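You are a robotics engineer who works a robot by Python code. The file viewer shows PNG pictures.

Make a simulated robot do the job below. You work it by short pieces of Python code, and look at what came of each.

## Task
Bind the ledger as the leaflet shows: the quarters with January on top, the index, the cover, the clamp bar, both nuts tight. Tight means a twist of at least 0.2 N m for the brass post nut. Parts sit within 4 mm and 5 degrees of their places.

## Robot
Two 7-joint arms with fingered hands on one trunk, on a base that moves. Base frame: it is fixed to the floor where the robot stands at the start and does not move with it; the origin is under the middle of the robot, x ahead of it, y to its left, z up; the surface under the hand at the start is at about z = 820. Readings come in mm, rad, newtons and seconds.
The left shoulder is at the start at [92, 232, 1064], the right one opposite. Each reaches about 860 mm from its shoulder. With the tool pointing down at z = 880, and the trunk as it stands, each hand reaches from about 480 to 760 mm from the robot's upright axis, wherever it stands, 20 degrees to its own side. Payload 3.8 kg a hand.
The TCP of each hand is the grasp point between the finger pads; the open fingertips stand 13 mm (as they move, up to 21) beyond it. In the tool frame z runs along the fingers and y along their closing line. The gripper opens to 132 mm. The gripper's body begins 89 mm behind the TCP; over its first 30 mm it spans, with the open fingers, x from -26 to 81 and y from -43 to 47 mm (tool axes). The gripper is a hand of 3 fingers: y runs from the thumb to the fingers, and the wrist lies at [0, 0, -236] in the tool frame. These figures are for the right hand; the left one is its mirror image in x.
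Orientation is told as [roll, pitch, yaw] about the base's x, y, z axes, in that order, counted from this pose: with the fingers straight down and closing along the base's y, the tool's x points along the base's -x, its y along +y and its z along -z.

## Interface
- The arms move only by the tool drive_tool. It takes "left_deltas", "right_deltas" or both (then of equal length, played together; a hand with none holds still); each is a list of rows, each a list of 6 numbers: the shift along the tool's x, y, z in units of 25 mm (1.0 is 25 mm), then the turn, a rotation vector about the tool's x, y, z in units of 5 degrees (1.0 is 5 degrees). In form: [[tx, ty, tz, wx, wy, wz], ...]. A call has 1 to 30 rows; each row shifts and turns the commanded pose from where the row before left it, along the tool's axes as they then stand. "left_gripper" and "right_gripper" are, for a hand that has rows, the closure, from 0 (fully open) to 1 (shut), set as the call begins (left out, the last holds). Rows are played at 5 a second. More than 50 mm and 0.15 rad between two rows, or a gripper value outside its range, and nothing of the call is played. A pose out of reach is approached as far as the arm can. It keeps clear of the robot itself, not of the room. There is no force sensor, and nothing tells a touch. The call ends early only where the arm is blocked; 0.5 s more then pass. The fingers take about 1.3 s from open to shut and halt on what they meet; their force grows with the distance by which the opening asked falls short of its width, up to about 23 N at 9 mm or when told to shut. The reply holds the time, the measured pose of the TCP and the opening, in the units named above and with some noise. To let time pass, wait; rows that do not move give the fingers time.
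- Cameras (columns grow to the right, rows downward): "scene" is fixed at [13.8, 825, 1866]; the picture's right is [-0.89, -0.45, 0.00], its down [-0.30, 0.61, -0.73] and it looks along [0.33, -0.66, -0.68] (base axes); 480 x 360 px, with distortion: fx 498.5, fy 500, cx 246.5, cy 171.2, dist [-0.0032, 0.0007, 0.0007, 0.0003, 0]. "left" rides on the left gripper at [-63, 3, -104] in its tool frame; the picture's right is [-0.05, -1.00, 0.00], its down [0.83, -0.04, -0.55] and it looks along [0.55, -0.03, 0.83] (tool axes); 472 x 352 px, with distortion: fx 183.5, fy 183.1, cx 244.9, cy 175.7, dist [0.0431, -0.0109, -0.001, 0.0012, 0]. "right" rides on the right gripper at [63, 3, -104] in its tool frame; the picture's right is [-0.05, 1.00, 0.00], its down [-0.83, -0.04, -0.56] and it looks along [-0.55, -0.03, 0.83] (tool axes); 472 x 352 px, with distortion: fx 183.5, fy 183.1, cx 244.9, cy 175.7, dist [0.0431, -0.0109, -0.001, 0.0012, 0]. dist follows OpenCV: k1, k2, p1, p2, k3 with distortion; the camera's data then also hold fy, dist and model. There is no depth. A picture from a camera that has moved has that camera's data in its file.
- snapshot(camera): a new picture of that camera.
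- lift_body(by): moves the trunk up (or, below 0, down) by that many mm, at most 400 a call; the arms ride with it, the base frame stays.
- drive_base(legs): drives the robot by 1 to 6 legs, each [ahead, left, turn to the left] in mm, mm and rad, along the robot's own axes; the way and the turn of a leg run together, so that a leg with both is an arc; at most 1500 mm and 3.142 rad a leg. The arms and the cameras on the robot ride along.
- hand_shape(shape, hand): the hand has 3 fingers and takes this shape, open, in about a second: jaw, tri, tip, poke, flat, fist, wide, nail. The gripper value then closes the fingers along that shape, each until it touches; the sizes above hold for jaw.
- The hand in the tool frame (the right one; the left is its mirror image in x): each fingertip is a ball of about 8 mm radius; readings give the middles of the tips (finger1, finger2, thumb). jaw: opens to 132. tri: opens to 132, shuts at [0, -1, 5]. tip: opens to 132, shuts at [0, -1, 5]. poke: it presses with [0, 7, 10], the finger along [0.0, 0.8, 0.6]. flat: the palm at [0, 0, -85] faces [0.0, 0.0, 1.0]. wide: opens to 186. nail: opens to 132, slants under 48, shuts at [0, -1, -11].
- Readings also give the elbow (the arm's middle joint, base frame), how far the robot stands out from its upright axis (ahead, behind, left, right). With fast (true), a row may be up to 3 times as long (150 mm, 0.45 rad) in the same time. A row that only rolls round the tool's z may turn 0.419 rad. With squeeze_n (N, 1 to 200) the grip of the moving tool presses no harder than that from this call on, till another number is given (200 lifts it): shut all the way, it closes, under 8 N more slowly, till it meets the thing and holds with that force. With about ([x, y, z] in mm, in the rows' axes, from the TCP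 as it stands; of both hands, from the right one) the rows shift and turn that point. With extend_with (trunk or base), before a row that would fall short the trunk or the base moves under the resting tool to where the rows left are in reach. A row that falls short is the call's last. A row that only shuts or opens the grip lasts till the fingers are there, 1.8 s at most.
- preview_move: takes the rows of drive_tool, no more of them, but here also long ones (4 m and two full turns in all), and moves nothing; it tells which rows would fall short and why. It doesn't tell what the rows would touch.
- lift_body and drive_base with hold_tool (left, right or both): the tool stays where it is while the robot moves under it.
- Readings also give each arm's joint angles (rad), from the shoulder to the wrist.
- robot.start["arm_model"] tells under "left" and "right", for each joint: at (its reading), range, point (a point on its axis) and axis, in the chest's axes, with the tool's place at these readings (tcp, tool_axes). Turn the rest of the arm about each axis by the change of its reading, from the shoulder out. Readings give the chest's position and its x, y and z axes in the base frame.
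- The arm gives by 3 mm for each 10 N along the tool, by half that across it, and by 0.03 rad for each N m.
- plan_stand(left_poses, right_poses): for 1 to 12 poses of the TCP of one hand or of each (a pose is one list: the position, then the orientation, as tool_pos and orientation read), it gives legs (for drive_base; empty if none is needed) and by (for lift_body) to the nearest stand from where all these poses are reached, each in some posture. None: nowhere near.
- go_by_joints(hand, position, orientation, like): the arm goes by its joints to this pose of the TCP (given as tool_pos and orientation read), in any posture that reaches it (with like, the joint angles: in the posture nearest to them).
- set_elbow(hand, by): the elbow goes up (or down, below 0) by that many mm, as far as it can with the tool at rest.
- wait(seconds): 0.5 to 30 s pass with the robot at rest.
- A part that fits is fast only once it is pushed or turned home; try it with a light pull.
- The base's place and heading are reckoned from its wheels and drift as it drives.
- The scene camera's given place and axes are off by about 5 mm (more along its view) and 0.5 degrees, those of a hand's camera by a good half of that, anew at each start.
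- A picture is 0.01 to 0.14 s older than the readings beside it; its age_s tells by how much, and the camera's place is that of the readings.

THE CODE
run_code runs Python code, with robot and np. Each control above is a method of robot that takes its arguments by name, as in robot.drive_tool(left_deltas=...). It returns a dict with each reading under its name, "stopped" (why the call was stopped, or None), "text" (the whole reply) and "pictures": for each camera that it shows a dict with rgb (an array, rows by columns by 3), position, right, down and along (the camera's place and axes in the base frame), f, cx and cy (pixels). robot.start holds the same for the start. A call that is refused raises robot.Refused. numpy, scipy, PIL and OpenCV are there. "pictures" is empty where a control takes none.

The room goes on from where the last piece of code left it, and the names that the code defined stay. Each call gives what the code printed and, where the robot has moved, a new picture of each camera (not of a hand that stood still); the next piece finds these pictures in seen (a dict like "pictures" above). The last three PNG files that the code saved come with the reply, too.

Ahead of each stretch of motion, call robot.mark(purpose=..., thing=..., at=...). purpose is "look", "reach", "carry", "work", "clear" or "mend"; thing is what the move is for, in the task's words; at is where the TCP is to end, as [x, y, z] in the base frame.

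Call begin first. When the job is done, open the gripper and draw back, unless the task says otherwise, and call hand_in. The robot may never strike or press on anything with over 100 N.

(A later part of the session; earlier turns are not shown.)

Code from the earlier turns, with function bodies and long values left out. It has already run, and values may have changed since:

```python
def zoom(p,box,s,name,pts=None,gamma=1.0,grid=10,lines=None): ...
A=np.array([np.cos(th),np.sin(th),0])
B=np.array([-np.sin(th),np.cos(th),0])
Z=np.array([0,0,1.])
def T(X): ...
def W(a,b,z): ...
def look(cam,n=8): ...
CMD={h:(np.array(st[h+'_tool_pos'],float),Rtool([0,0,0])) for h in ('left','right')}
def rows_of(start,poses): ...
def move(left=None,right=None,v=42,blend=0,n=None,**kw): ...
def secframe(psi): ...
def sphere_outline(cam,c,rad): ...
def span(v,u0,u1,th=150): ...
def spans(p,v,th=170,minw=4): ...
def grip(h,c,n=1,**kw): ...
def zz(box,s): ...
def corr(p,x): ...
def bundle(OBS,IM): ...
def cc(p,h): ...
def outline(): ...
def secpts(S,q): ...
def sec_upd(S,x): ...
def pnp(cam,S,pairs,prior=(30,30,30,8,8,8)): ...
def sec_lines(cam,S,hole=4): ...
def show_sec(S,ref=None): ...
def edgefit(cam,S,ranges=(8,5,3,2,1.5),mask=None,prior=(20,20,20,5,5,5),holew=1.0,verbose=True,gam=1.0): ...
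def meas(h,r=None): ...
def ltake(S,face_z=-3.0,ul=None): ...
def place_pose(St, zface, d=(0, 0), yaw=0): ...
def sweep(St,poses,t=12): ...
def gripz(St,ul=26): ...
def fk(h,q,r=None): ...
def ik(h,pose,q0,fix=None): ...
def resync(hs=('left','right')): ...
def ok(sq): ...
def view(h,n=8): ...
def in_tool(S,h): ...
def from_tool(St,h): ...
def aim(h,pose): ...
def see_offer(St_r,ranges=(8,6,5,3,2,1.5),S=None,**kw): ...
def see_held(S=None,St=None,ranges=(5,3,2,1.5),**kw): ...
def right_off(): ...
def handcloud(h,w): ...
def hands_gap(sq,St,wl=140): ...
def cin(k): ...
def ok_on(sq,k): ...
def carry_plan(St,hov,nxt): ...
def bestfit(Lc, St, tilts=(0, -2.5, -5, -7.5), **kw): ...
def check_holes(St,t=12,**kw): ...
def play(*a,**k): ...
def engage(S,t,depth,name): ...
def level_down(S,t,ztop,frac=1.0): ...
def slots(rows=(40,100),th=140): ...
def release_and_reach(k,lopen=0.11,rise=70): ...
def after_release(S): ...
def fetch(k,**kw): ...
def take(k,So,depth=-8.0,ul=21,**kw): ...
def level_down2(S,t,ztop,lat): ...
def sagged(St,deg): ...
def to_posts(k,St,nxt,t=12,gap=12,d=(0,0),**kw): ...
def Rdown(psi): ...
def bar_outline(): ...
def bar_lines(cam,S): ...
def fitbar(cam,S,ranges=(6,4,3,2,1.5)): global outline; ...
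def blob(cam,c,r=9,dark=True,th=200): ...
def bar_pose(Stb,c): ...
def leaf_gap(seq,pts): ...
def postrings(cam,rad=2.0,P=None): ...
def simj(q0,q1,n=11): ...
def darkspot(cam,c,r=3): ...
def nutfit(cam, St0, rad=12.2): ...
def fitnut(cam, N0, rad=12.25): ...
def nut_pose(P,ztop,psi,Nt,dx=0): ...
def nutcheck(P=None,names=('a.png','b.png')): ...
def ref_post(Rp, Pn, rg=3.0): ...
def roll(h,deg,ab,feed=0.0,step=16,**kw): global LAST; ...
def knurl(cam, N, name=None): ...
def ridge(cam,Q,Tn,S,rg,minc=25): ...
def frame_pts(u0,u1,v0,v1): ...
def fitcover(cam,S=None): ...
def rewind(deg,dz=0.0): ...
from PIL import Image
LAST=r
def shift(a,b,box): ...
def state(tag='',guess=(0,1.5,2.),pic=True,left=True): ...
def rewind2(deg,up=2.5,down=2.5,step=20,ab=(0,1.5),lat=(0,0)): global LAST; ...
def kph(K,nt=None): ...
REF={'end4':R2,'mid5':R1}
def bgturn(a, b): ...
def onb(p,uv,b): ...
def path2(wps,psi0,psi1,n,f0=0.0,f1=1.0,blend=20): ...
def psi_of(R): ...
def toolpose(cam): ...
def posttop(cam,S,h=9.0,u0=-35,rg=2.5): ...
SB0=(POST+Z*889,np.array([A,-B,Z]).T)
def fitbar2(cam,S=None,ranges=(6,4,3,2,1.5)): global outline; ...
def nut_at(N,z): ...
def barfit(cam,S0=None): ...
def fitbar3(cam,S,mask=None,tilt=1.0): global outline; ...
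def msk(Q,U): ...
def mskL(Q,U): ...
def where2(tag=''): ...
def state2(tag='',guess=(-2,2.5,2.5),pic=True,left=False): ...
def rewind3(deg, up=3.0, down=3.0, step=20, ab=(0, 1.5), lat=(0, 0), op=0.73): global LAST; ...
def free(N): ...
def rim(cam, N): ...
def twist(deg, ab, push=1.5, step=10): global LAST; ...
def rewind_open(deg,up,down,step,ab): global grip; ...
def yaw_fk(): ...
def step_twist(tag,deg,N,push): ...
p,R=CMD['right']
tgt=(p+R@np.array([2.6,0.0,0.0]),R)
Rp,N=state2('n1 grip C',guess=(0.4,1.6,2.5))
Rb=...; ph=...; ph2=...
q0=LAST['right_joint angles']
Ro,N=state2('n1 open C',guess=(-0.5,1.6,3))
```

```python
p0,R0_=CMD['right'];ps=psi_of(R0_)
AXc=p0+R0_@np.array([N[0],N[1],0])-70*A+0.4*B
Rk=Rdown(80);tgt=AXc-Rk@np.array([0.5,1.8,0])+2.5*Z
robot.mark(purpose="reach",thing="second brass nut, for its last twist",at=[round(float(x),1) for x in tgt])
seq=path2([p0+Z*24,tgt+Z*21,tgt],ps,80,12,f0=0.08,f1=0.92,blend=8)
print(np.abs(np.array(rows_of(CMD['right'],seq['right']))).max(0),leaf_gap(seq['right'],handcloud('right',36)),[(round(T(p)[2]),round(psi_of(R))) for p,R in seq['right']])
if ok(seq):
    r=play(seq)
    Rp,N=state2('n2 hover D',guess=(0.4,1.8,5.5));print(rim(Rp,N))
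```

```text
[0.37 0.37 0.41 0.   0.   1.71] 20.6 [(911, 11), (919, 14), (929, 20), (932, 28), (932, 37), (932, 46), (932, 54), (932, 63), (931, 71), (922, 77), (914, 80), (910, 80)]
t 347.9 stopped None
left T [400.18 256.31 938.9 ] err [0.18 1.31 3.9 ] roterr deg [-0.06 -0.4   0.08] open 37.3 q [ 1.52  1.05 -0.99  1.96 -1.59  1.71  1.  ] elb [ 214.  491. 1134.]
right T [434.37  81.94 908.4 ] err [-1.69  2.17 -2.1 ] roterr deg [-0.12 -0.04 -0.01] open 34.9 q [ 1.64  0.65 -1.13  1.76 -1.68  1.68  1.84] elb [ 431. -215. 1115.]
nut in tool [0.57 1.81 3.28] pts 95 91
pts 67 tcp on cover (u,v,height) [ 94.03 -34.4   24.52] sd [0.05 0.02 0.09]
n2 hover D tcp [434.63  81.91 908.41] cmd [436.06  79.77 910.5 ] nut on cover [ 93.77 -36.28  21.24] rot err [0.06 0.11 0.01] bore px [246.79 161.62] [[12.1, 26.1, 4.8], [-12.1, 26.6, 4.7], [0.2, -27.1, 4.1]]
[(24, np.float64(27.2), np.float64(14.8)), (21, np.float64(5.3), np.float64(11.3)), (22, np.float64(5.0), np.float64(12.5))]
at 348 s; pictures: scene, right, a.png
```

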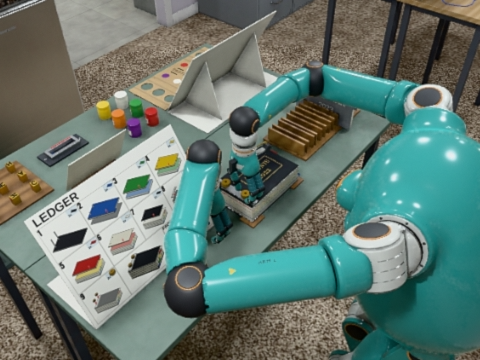

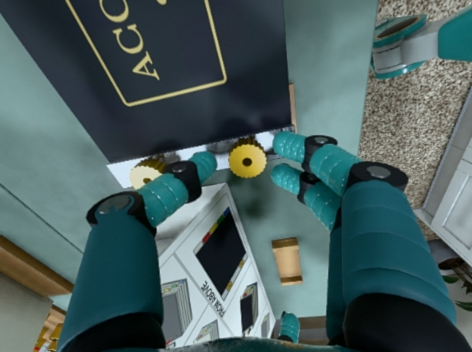

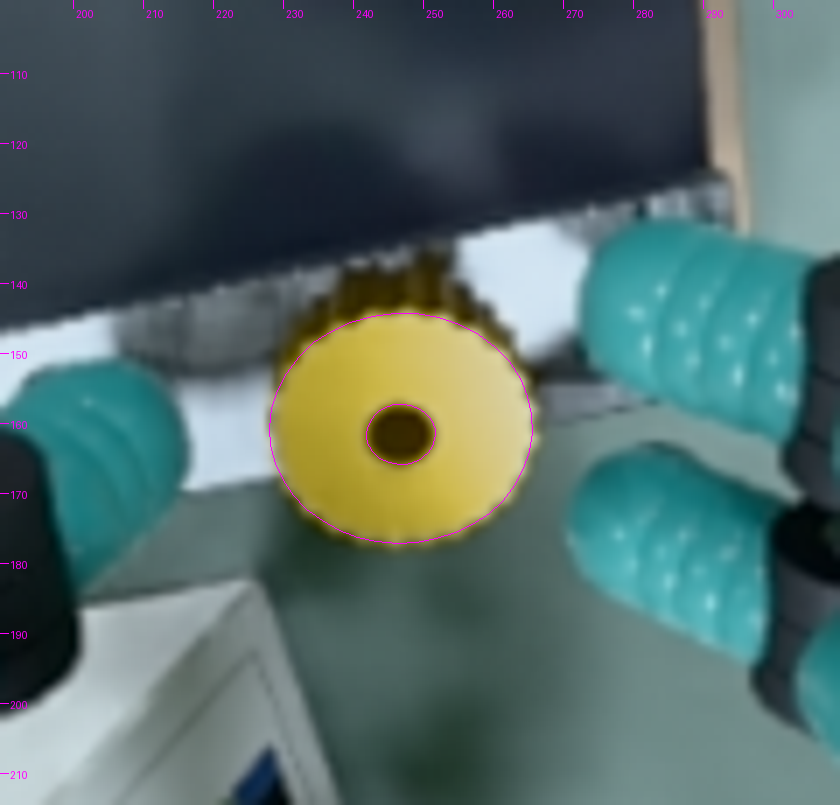

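```python
robot.mark(purpose="work",thing="second brass nut: last twist, centred",at=[round(float(x),1) for x in CMD['right'][0]])
ph=rim(Rp,N)[0][2]
r=grip('right',1.0,quiet=True)
Rg,N=state2('n2 closed D',guess=N);print(LAST['right_joint angles'],rim(Rg,N)[0])
tot=0
for dg,pu in ((22,0.3),(11,0.2),(11,0.2),(11,0.2)):
    tot+=dg;Rb,N,ph2=step_twist('n2 D%d'%tot,dg,N,pu if N[0]<0.8 else -0.3);tn=(ph-ph2+2)%15-2;print('   nut turned',round(tn,1),'(mod 15) of',dg);ph=ph2
    if N[0]<-3.2 or N[0]>3: break
```

```text
nut in tool [0.4  1.72 3.93] pts 88 79
pts 67 tcp on cover (u,v,height) [ 94.47 -34.38  23.97] sd [0.05 0.02 0.09]
n2 closed D tcp [434.69  82.26 907.96] cmd [436.06  79.77 910.5 ] nut on cover [ 94.37 -36.15  20.04] rot err [0.06 0.11 0.12] bore px [246.65 161.37] [[12.5, 16.1, 5.4], [-12.9, 13.3, 5.2], [-0.6, -17.0, 4.2]]
[1.639, 0.648, -1.127, 1.763, -1.677, 1.682, 1.841] (24, np.float64(25.8), np.float64(14.6))
t 350.7 stopped None
left T [399.74 257.34 938.1 ] err [-0.26  2.34  3.1 ] roterr deg [-0.06 -0.4   0.08] open 37.3 q [ 1.52  1.05 -0.99  1.96 -1.59  1.71  1.  ] elb [ 211.  490. 1134.]
right T [433.79  79.55 907.8 ] err [-2.66  0.43 -2.7 ] roterr deg [-0.04  0.16  0.16] open 15.3 q [ 1.62  0.65 -1.11  1.76 -1.68  1.7   2.21] elb [ 432. -215. 1110.]
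nut in tool [-1.34  2.38  4.5 ] pts 83 76
pts 91 tcp on cover (u,v,height) [ 91.97 -34.64  24.42] sd [0.05 0.02 0.09]
n2 D22 tcp [433.91  80.83 908.09] cmd [436.45  79.12 910.5 ] nut on cover [ 94.36 -35.97  19.92] rot err [-0.11  0.11 -0.16] bore px [247.75 163.2 ] [[11.9, 15.1, 5.0], [-12.5, 16.8, 4.6], [-0.3, -14.2, 4.5]]
   q [1.625, 0.648, -1.11, 1.763, -1.682, 1.695, 2.211] knurl (23, np.float64(19.2), np.float64(13.3)) psi 58.0
   nut turned 1.5 (mod 15) of 22
t 351.5 stopped None
left T [400.14 257.84 937.9 ] err [0.14 2.84 2.9 ] roterr deg [-0.06 -0.4   0.08] open 37.3 q [ 1.52  1.05 -0.99  1.96 -1.59  1.71  1.  ] elb [ 211.  490. 1134.]
right T [435.43  81.36 908.7 ] err [-0.87  2.36 -1.8 ] roterr deg [0.03 0.2  0.11] open 15.6 q [ 1.62  0.65 -1.1   1.76 -1.69  1.7   2.4 ] elb [ 433. -215. 1110.]
nut in tool [0.43 2.55 4.63] pts 82 78
pts 102 tcp on cover (u,v,height) [ 92.83 -33.87  24.89] sd [0.05 0.03 0.09]
n2 D33 tcp [435.12  81.56 908.26] cmd [436.3  79.  910.5] nut on cover [ 94.26 -36.05  20.27] rot err [-0.17  0.11 -0.11] bore px [247.89 160.75] [[12.1, 16.0, 5.4], [-11.8, 13.7, 3.7], [-0.1, -14.7, 3.5]]
   q [1.62, 0.648, -1.101, 1.763, -1.686, 1.7, 2.403] knurl (24, np.float64(16.9), np.float64(13.3)) psi 47.0
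   nut turned 0.0 (mod 15) of 11
t 352.3 stopped None
left T [400.06 257.72 937.9 ] err [0.06 2.72 2.9 ] roterr deg [-0.06 -0.4   0.08] open 37.3 q [ 1.52  1.05 -0.99  1.96 -1.59  1.71  1.  ] elb [ 211.  490. 1134.]
right T [435.35  81.24 908.8 ] err [-1.    2.58 -1.7 ] roterr deg [-0.01 -0.08  0.45] open 15.1 q [ 1.62  0.64 -1.1   1.76 -1.7   1.71  2.59] elb [ 432. -214. 1107.]
nut in tool [0.49 2.33 5.25] pts 84 72
pts 122 tcp on cover (u,v,height) [ 92.77 -34.14  25.13] sd [0.05 0.03 0.1 ]
n2 D44 tcp [435.34  81.76 908.78] cmd [436.35  78.66 910.5 ] nut on cover [ 94.36 -35.92  19.88] rot err [ 0.06 -0.06 -0.45] bore px [247.55 160.23] [[12.1, 16.0, 5.4], [-11.8, 13.7, 3.7], [-0.1, -15.6, 4.2]]
   q [1.616, 0.642, -1.096, 1.765, -1.695, 1.709, 2.594] knurl (24, np.float64(22.7), np.float64(4.8)) psi 36.0
   nut turned 8.5 (mod 15) of 11
t 353.0 stopped None
left T [400.06 257.72 937.7 ] err [0.06 2.72 2.7 ] roterr deg [-0.06 -0.4   0.08] open 37.3 q [ 1.51  1.05 -0.99  1.96 -1.59  1.71  1.  ] elb [ 211.  490. 1134.]
right T [435.3   81.03 908.7 ] err [-1.05  2.72 -1.8 ] roterr deg [-0.23  0.21  0.39] open 15.0 q [ 1.61  0.64 -1.09  1.76 -1.7   1.72  2.78] elb [ 434. -215. 1107.]
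nut in tool [0.43 2.1  5.64] pts 83 70
pts 114 tcp on cover (u,v,height) [ 92.68 -34.27  25.1 ] sd [0.06 0.05 0.11]
n2 D55 tcp [435.    81.18 908.95] cmd [436.35  78.31 910.5 ] nut on cover [ 94.38 -35.58  19.46] rot err [ 0.12  0.29 -0.39] bore px [247.19 160.04] [[12.1, 16.0, 5.4], [-12.0, 12.8, 3.4], [-0.1, -15.6, 4.2]]
   q [1.611, 0.639, -1.089, 1.758, -1.695, 1.717, 2.782] knurl (24, np.float64(21.1), np.float64(9.7)) psi 25.0
   nut turned 10.1 (mod 15) of 11
at 353 s; pictures: scene, right, a.png
```

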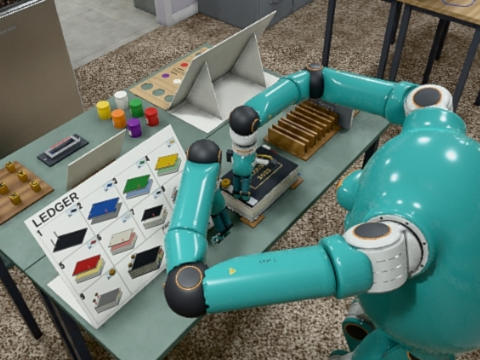

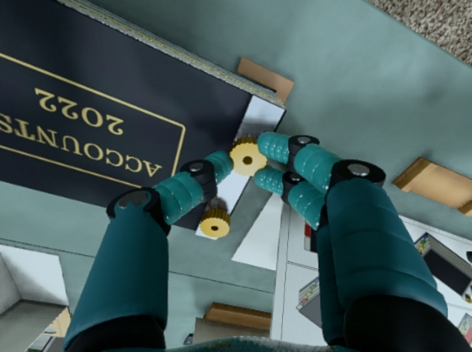

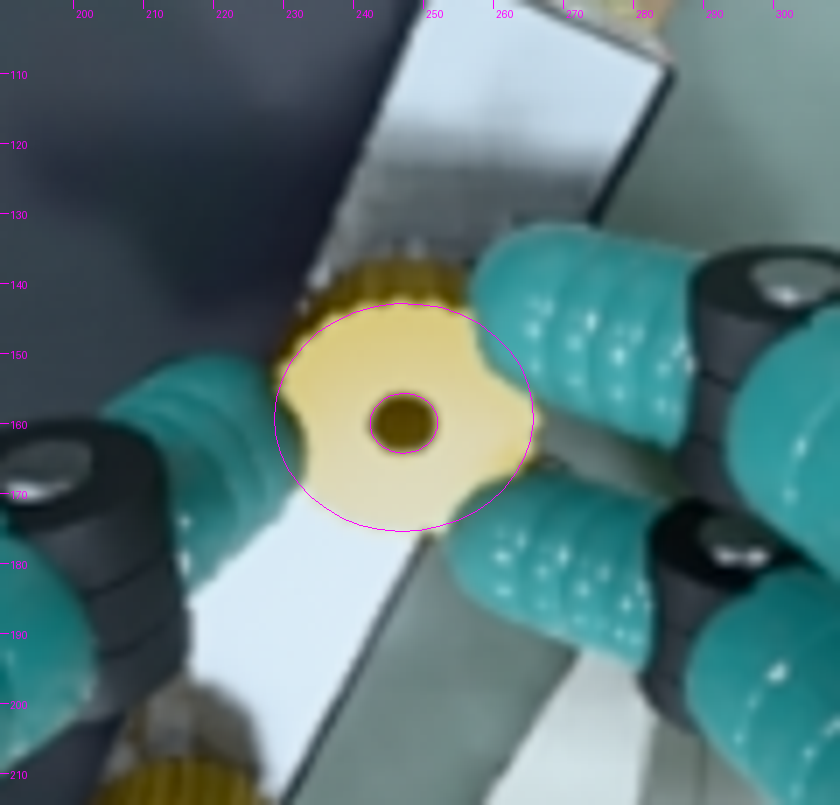

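```python
robot.mark(purpose="clear",thing="second brass nut: let go",at=[round(float(x),1) for x in CMD['right'][0]])
q0=LAST['right_joint angles']
r=grip('right',0.73,quiet=True);print(q0,LAST['right_joint angles'])
Ro,N=state2('n2 open D',guess=(0.5,1.8,4.5),left=True);print(rim(Ro,N));bgturn(Ro,Rb);None
```

```text
[1.611, 0.639, -1.089, 1.758, -1.695, 1.717, 2.782] [1.613, 0.637, -1.087, 1.756, -1.696, 1.717, 2.793]
nut in tool [2.65 1.49 4.75] pts 93 86
pts 108 tcp on cover (u,v,height) [ 93.97 -33.19  25.6 ] sd [0.06 0.06 0.11]
n2 open D tcp [436.15  82.27 909.52] cmd [436.35  78.31 910.5 ] nut on cover [ 94.21 -36.24  20.85] rot err [0.06 0.23 0.3 ] bore px [246.12 157.75] [[11.7, 26.3, 4.7], [-12.3, 25.6, 5.1], [0.8, -27.5, 3.7]]
[(24, np.float64(26.1), np.float64(10.8)), (19, np.float64(2.9), np.float64(8.8)), (26, np.float64(3.1), np.float64(8.6))]
room   74 turn xyz [ 0.04  0.31 -0.81] shift [0.14 0.35 0.04]
ledger 143 turn xyz [ 0.09  0.11 -0.78] shift [ 1.35 -0.73  0.75]
at 354 s; pictures: scene, right, a.png, b.png
```

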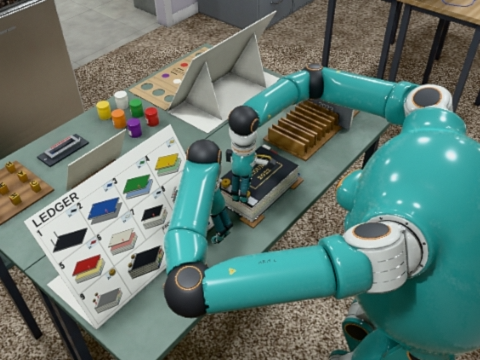

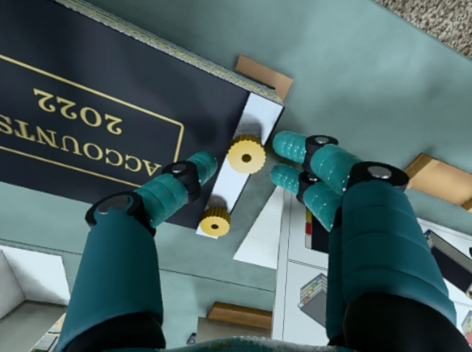

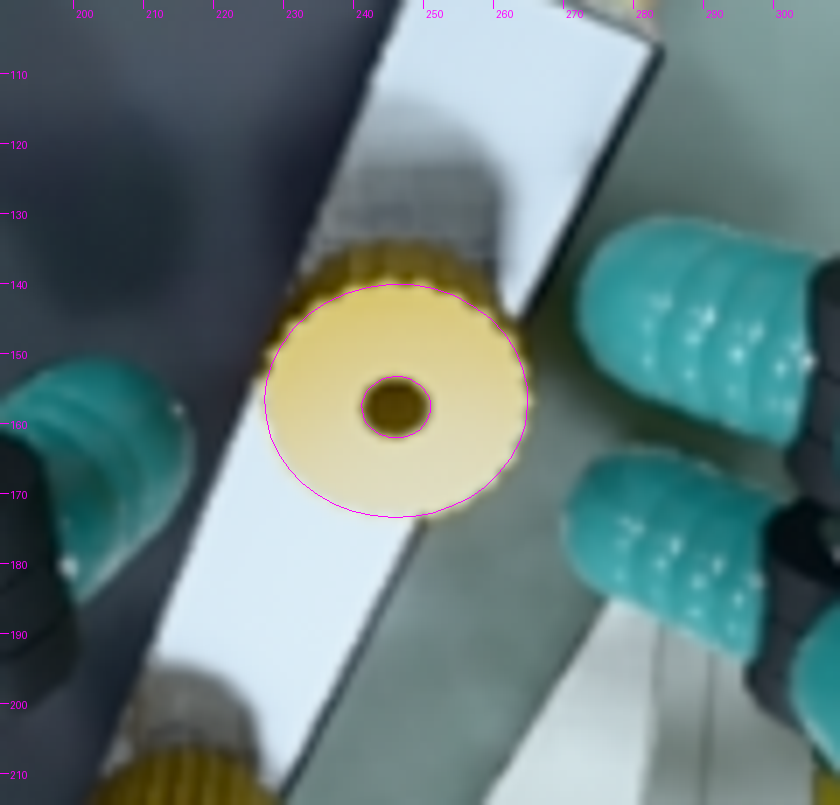

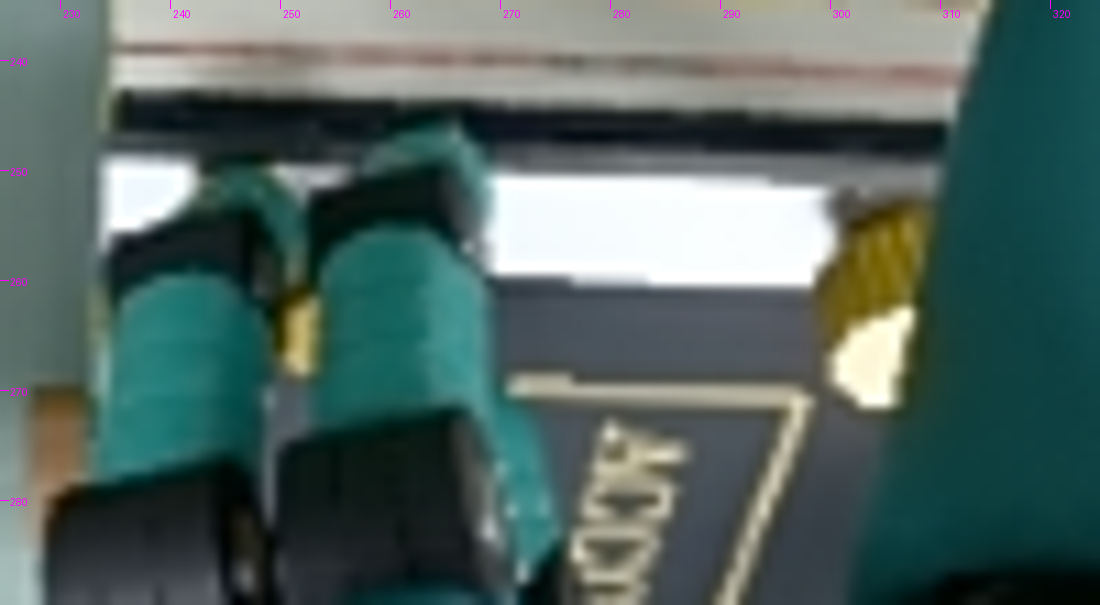

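```python
p0,R0_=CMD['right'];ps=psi_of(R0_);tgt=W(415,-10,1030)
seq=path2([p0+Z*55,tgt],ps,ps,8,blend=20)
print([T(p).round().tolist() for p,R in seq['right']],leaf_gap(seq['right'],handcloud('right',95)))
if ok(seq):
    robot.mark(purpose="clear",thing="the bound ledger",at=[round(float(x),1) for x in tgt])
    r=play(seq,rg=0.3)
    Rp=view('right',12);Lp=view('left',16);Sn=look('scene',12)
    Image.fromarray(np.clip(Rp['f64'],0,255).astype('uint8')).resize((1416,1056),Image.LANCZOS).save('a.png')
    zoom(Lp,(215,200,335,300),9,'b.png',gamma=0.9)
    Image.fromarray(np.clip(Sn['f64'],0,255).astype('uint8')).resize((1440,1080),Image.LANCZOS).save('c.png')
```

```text
[[436.0, 78.0, 919.0], [436.0, 78.0, 938.0], [435.0, 74.0, 965.0], [431.0, 55.0, 983.0], [426.0, 33.0, 998.0], [420.0, 12.0, 1014.0], [417.0, -3.0, 1025.0], [415.0, -10.0, 1030.0]] 74.0
t 356.6 stopped None
left T [399.78 258.06 938.7 ] err [-0.22  3.06  3.7 ] roterr deg [-0.06 -0.4   0.08] open 37.3 q [ 1.52  1.05 -0.98  1.96 -1.58  1.71  1.  ] elb [ 214.  491. 1134.]
right T [ 412.56   -5.13 1030.  ] err [-2.44  4.87  0.  ] roterr deg [ 0.05 -0.1  -0.47] open 91.4 q [ 1.87  1.   -1.09  2.01 -1.32  1.72  2.83] elb [ 419. -300. 1212.]
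at 357 s; pictures: scene, right, a.png, b.png, c.png
```

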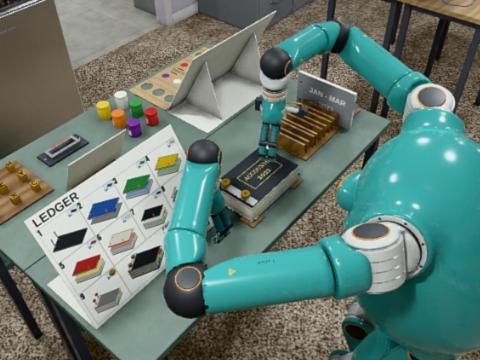

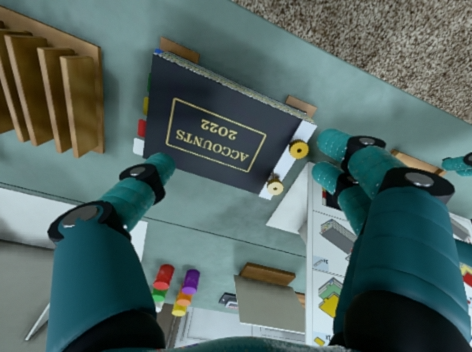

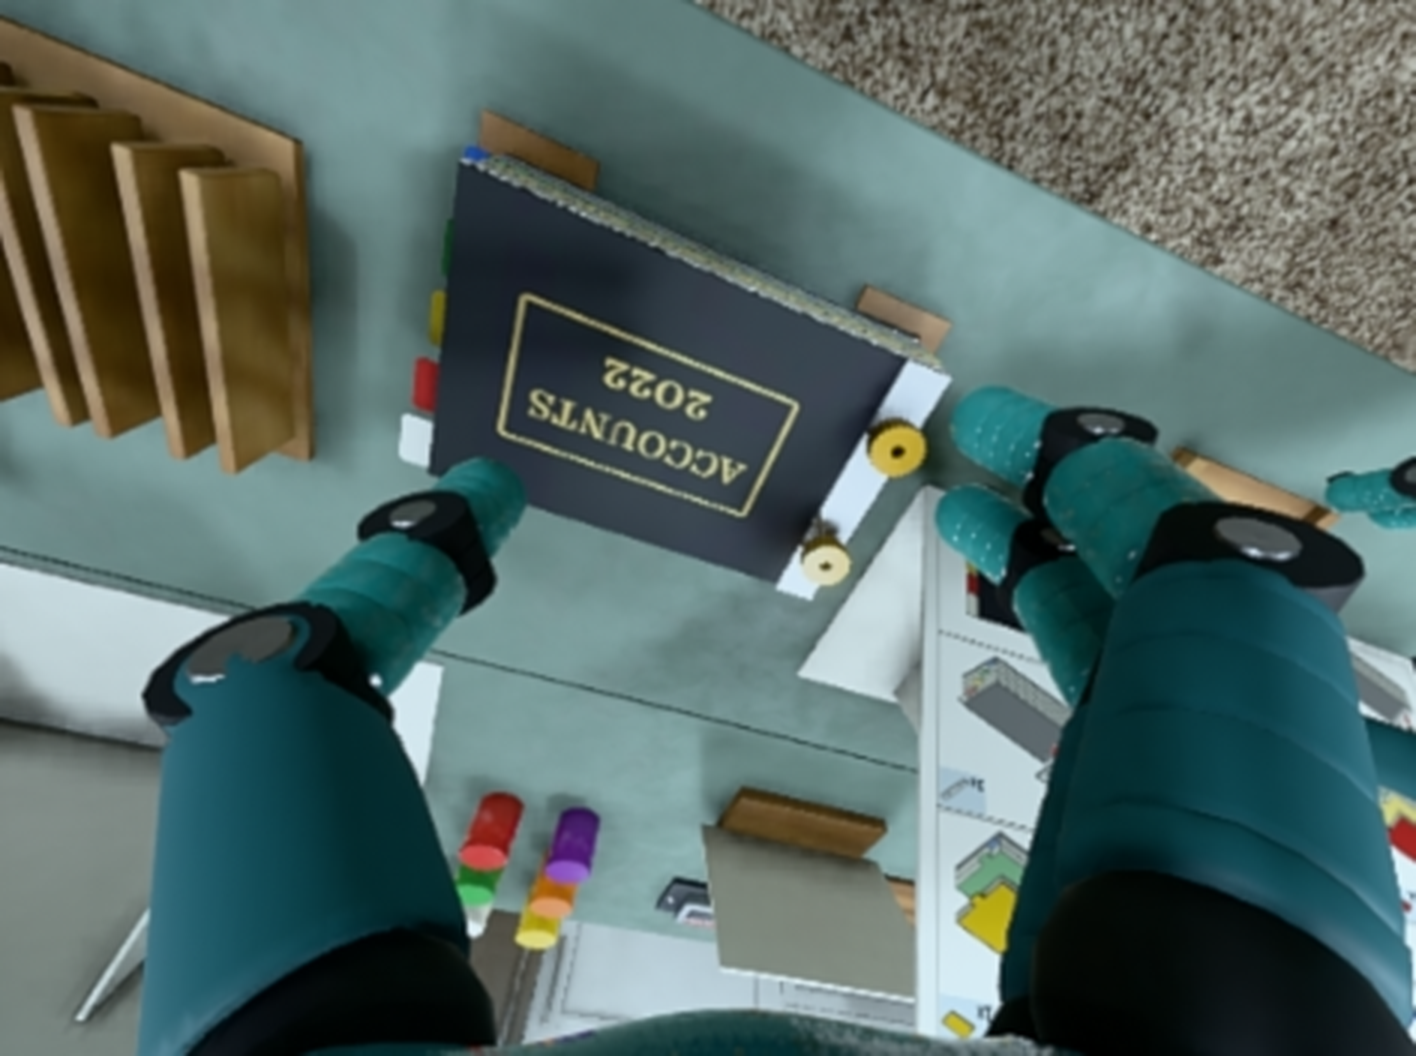

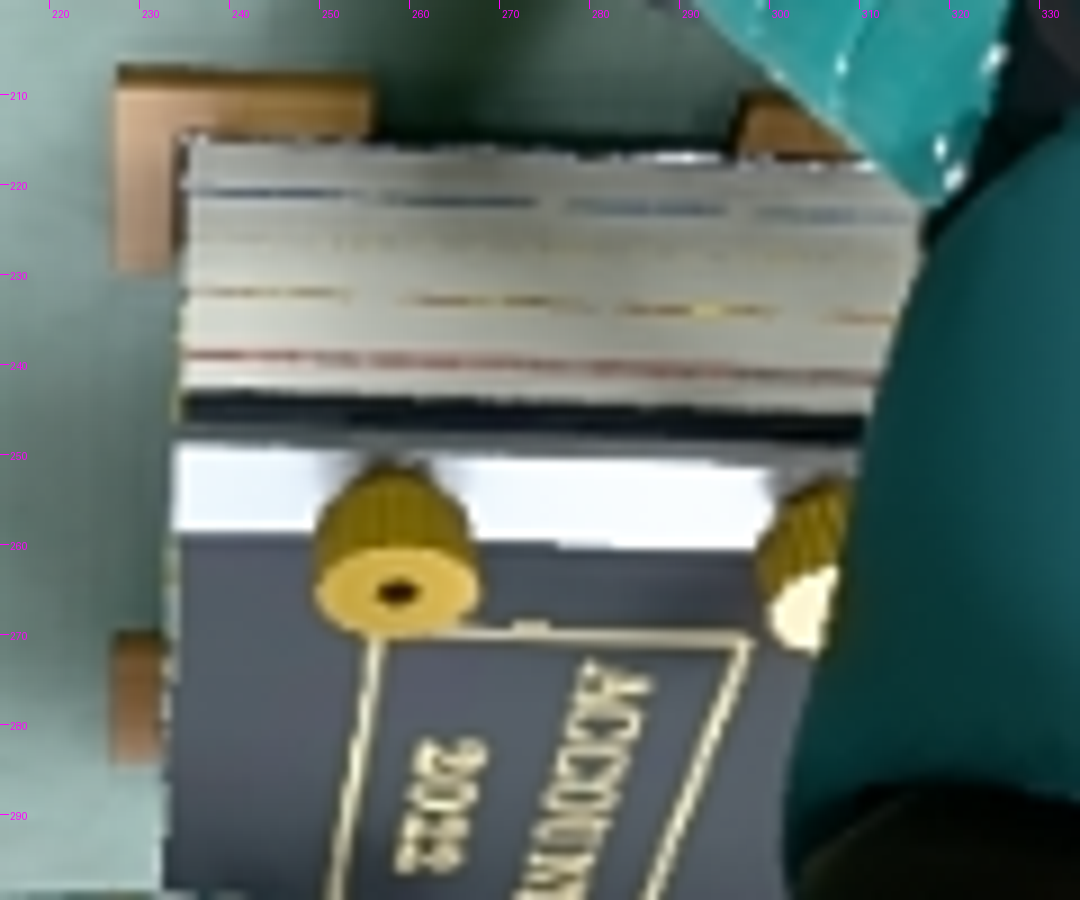

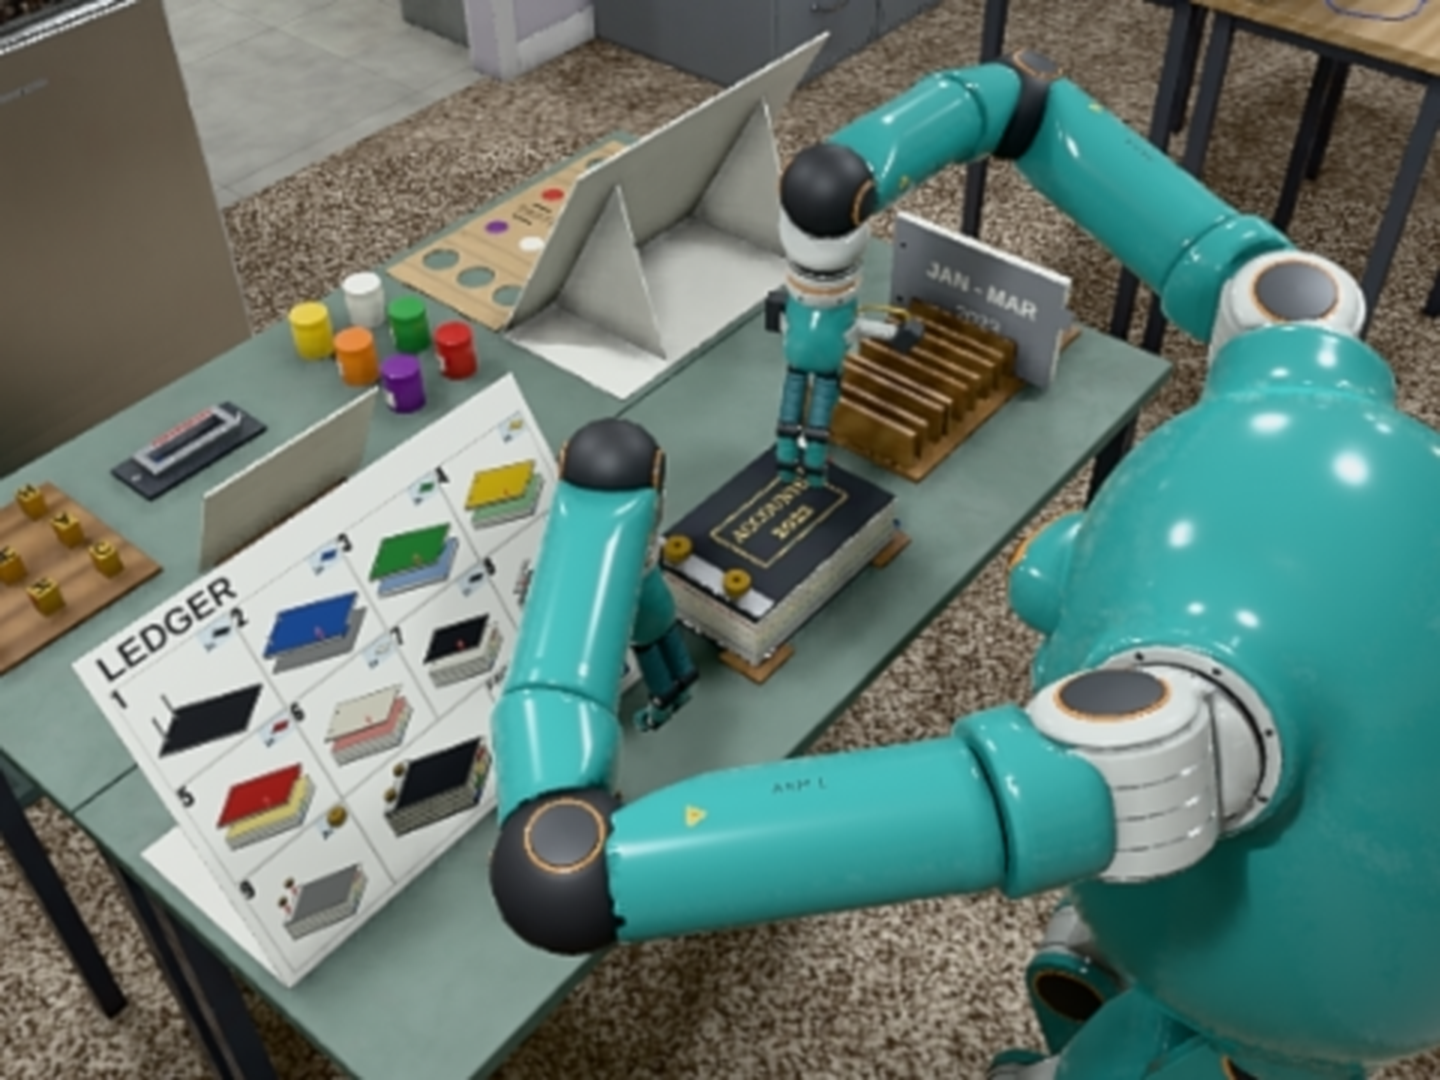

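```python
S0=robot.start['pictures']['scene']['rgb'].astype(float);s0={'f64':S0}
for nm,box in (('leaflet',(50,200,110,280)),('jars',(95,92,160,138)),('easel',(175,55,225,125)),('stamps',(2,160,55,215)),('pad/card',(38,130,125,180)),('grey 2023',(325,88,358,122))):
    print(nm,shift(s0,Sn,box).round(2))
Image.fromarray(np.hstack([S0,np.clip(Sn['f64'],0,255)]).astype('uint8')).resize((1920,720),Image.LANCZOS).save('a.png')
S=fitbar3(Rp,(W(468,81.7,890.5),SB0[1]),None,0.3);print('bar',T(S[0]),'tilt',np.degrees(T(S[1][:,2])[:2]),'yaw',np.degrees(S[1][:,0]@B))
zoom(Rp,(125,25,325,210),6,'b.png',gamma=0.8,lines=bar_lines(Rp,S)[:4])
zoom(Sn,(212,140,312,232),11,'c.png',gamma=0.9)
```

```text
leaflet [-0.01  0.  ]
jars [-0. -0.]
easel [0.01 0.01]
stamps [-0. -0.]
pad/card [ 0. -0.]
grey 2023 [0.52 1.51]
edges 110 inliers 104 holes 0 0 rms 0.16
bar [468.19  80.36 890.92] tilt [ 0.75 -2.75] yaw -0.3397991145432711
at 357 s; pictures: a.png, b.png, c.png
```

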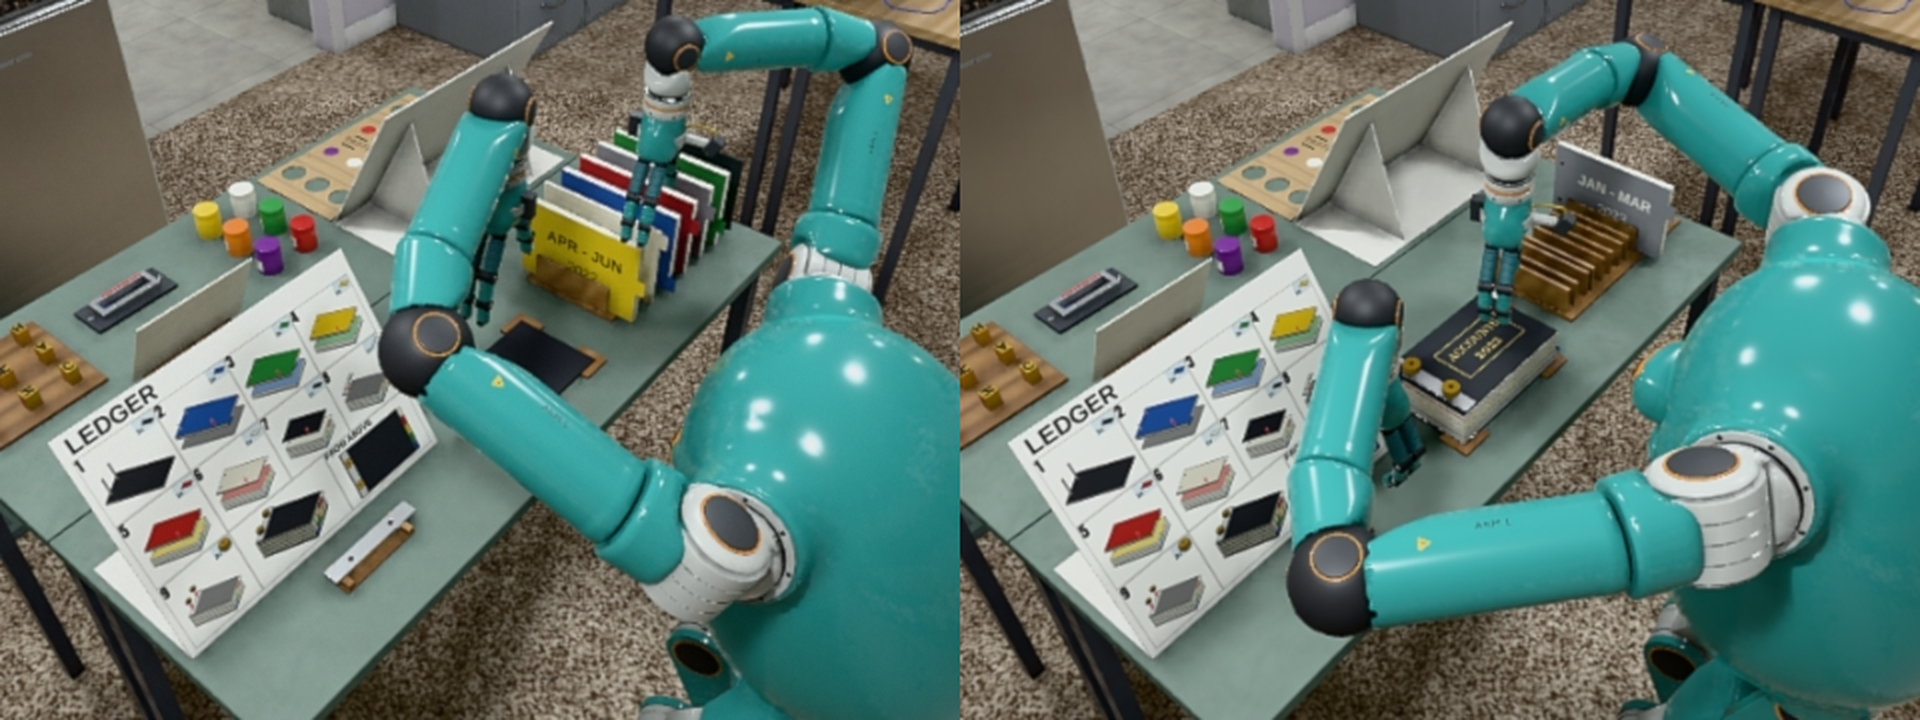

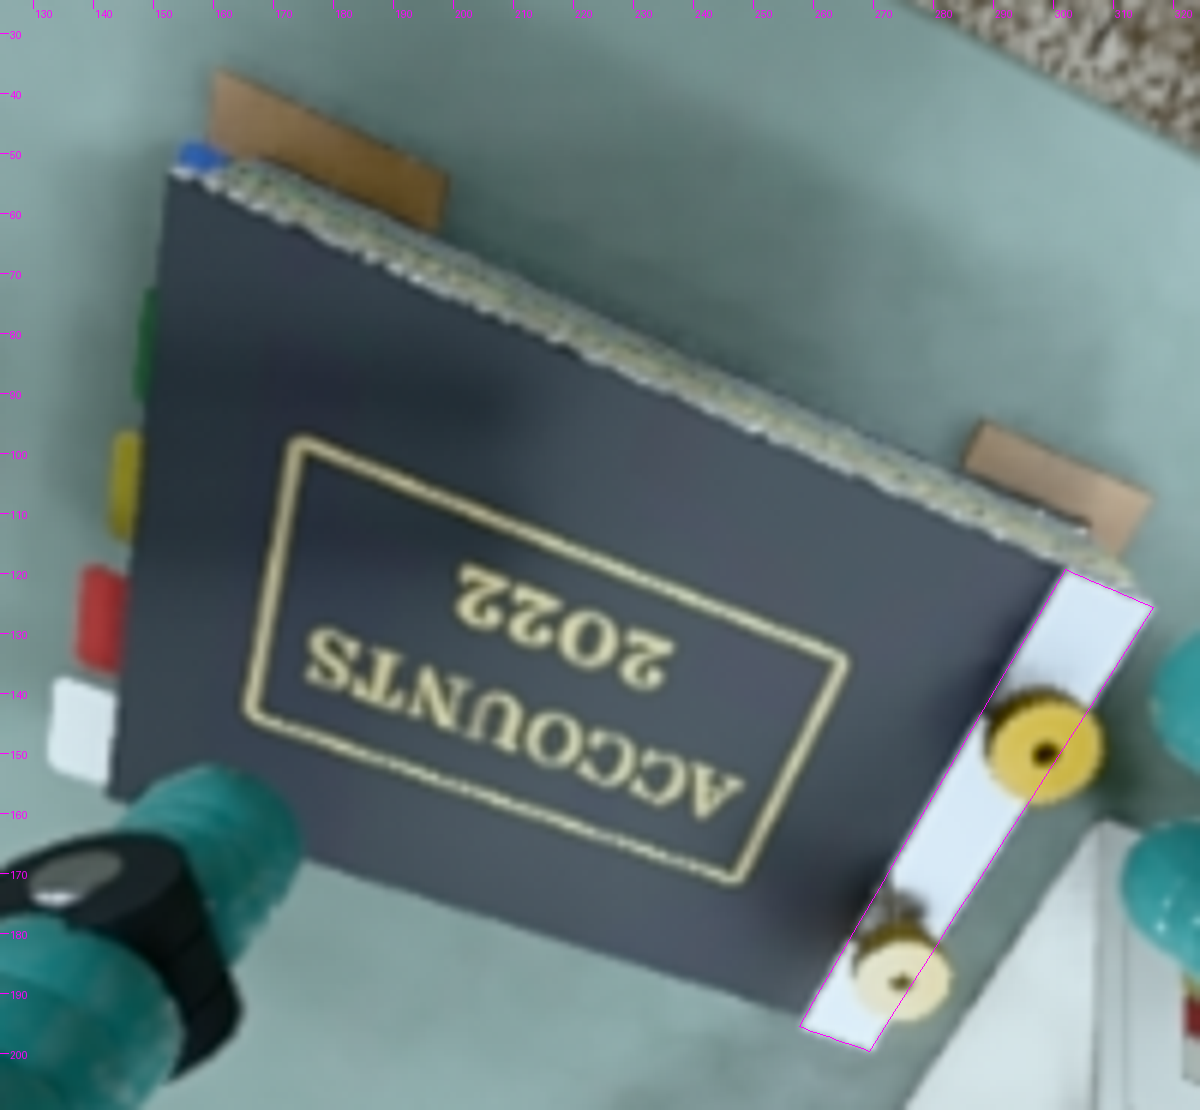

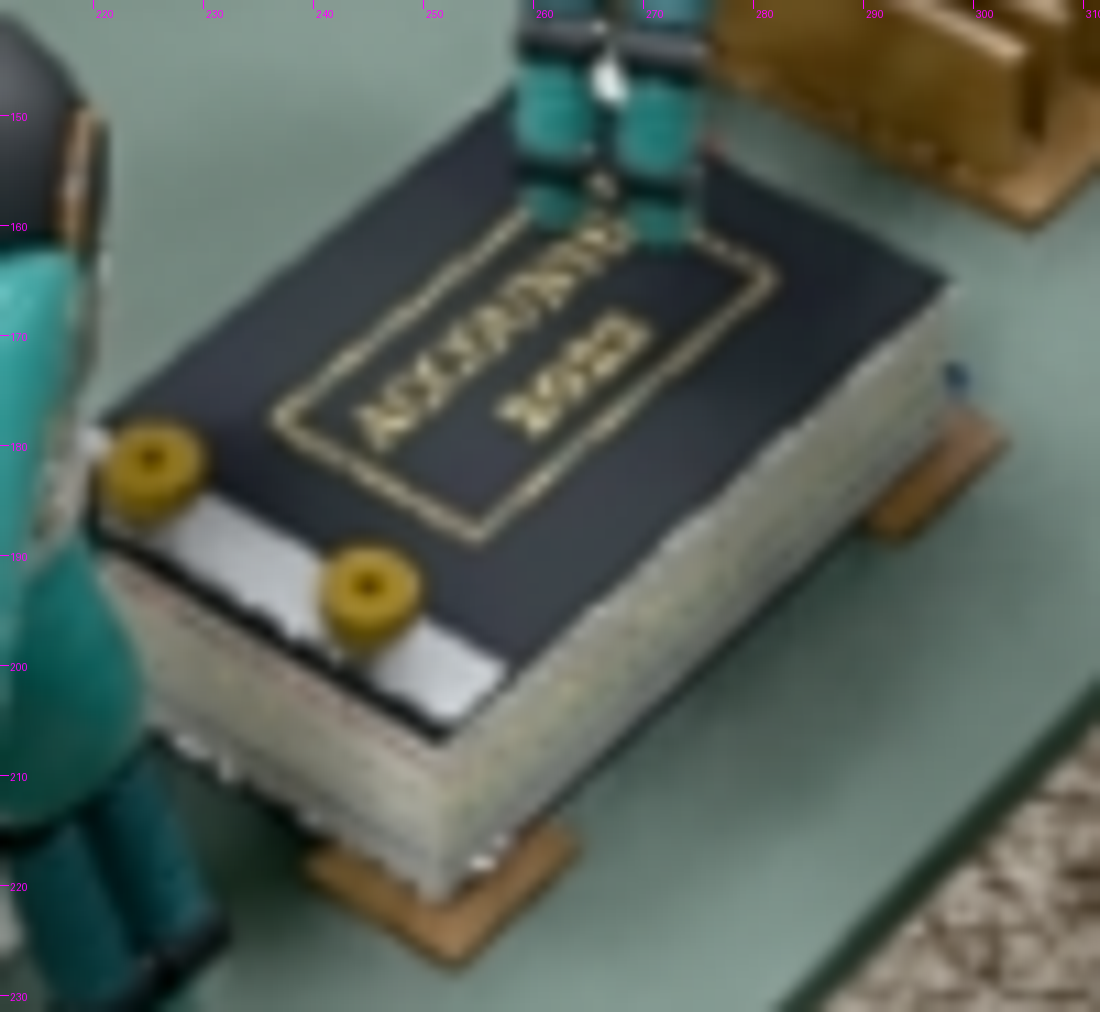

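Request:
hand_in()

```text
Handed in.
```

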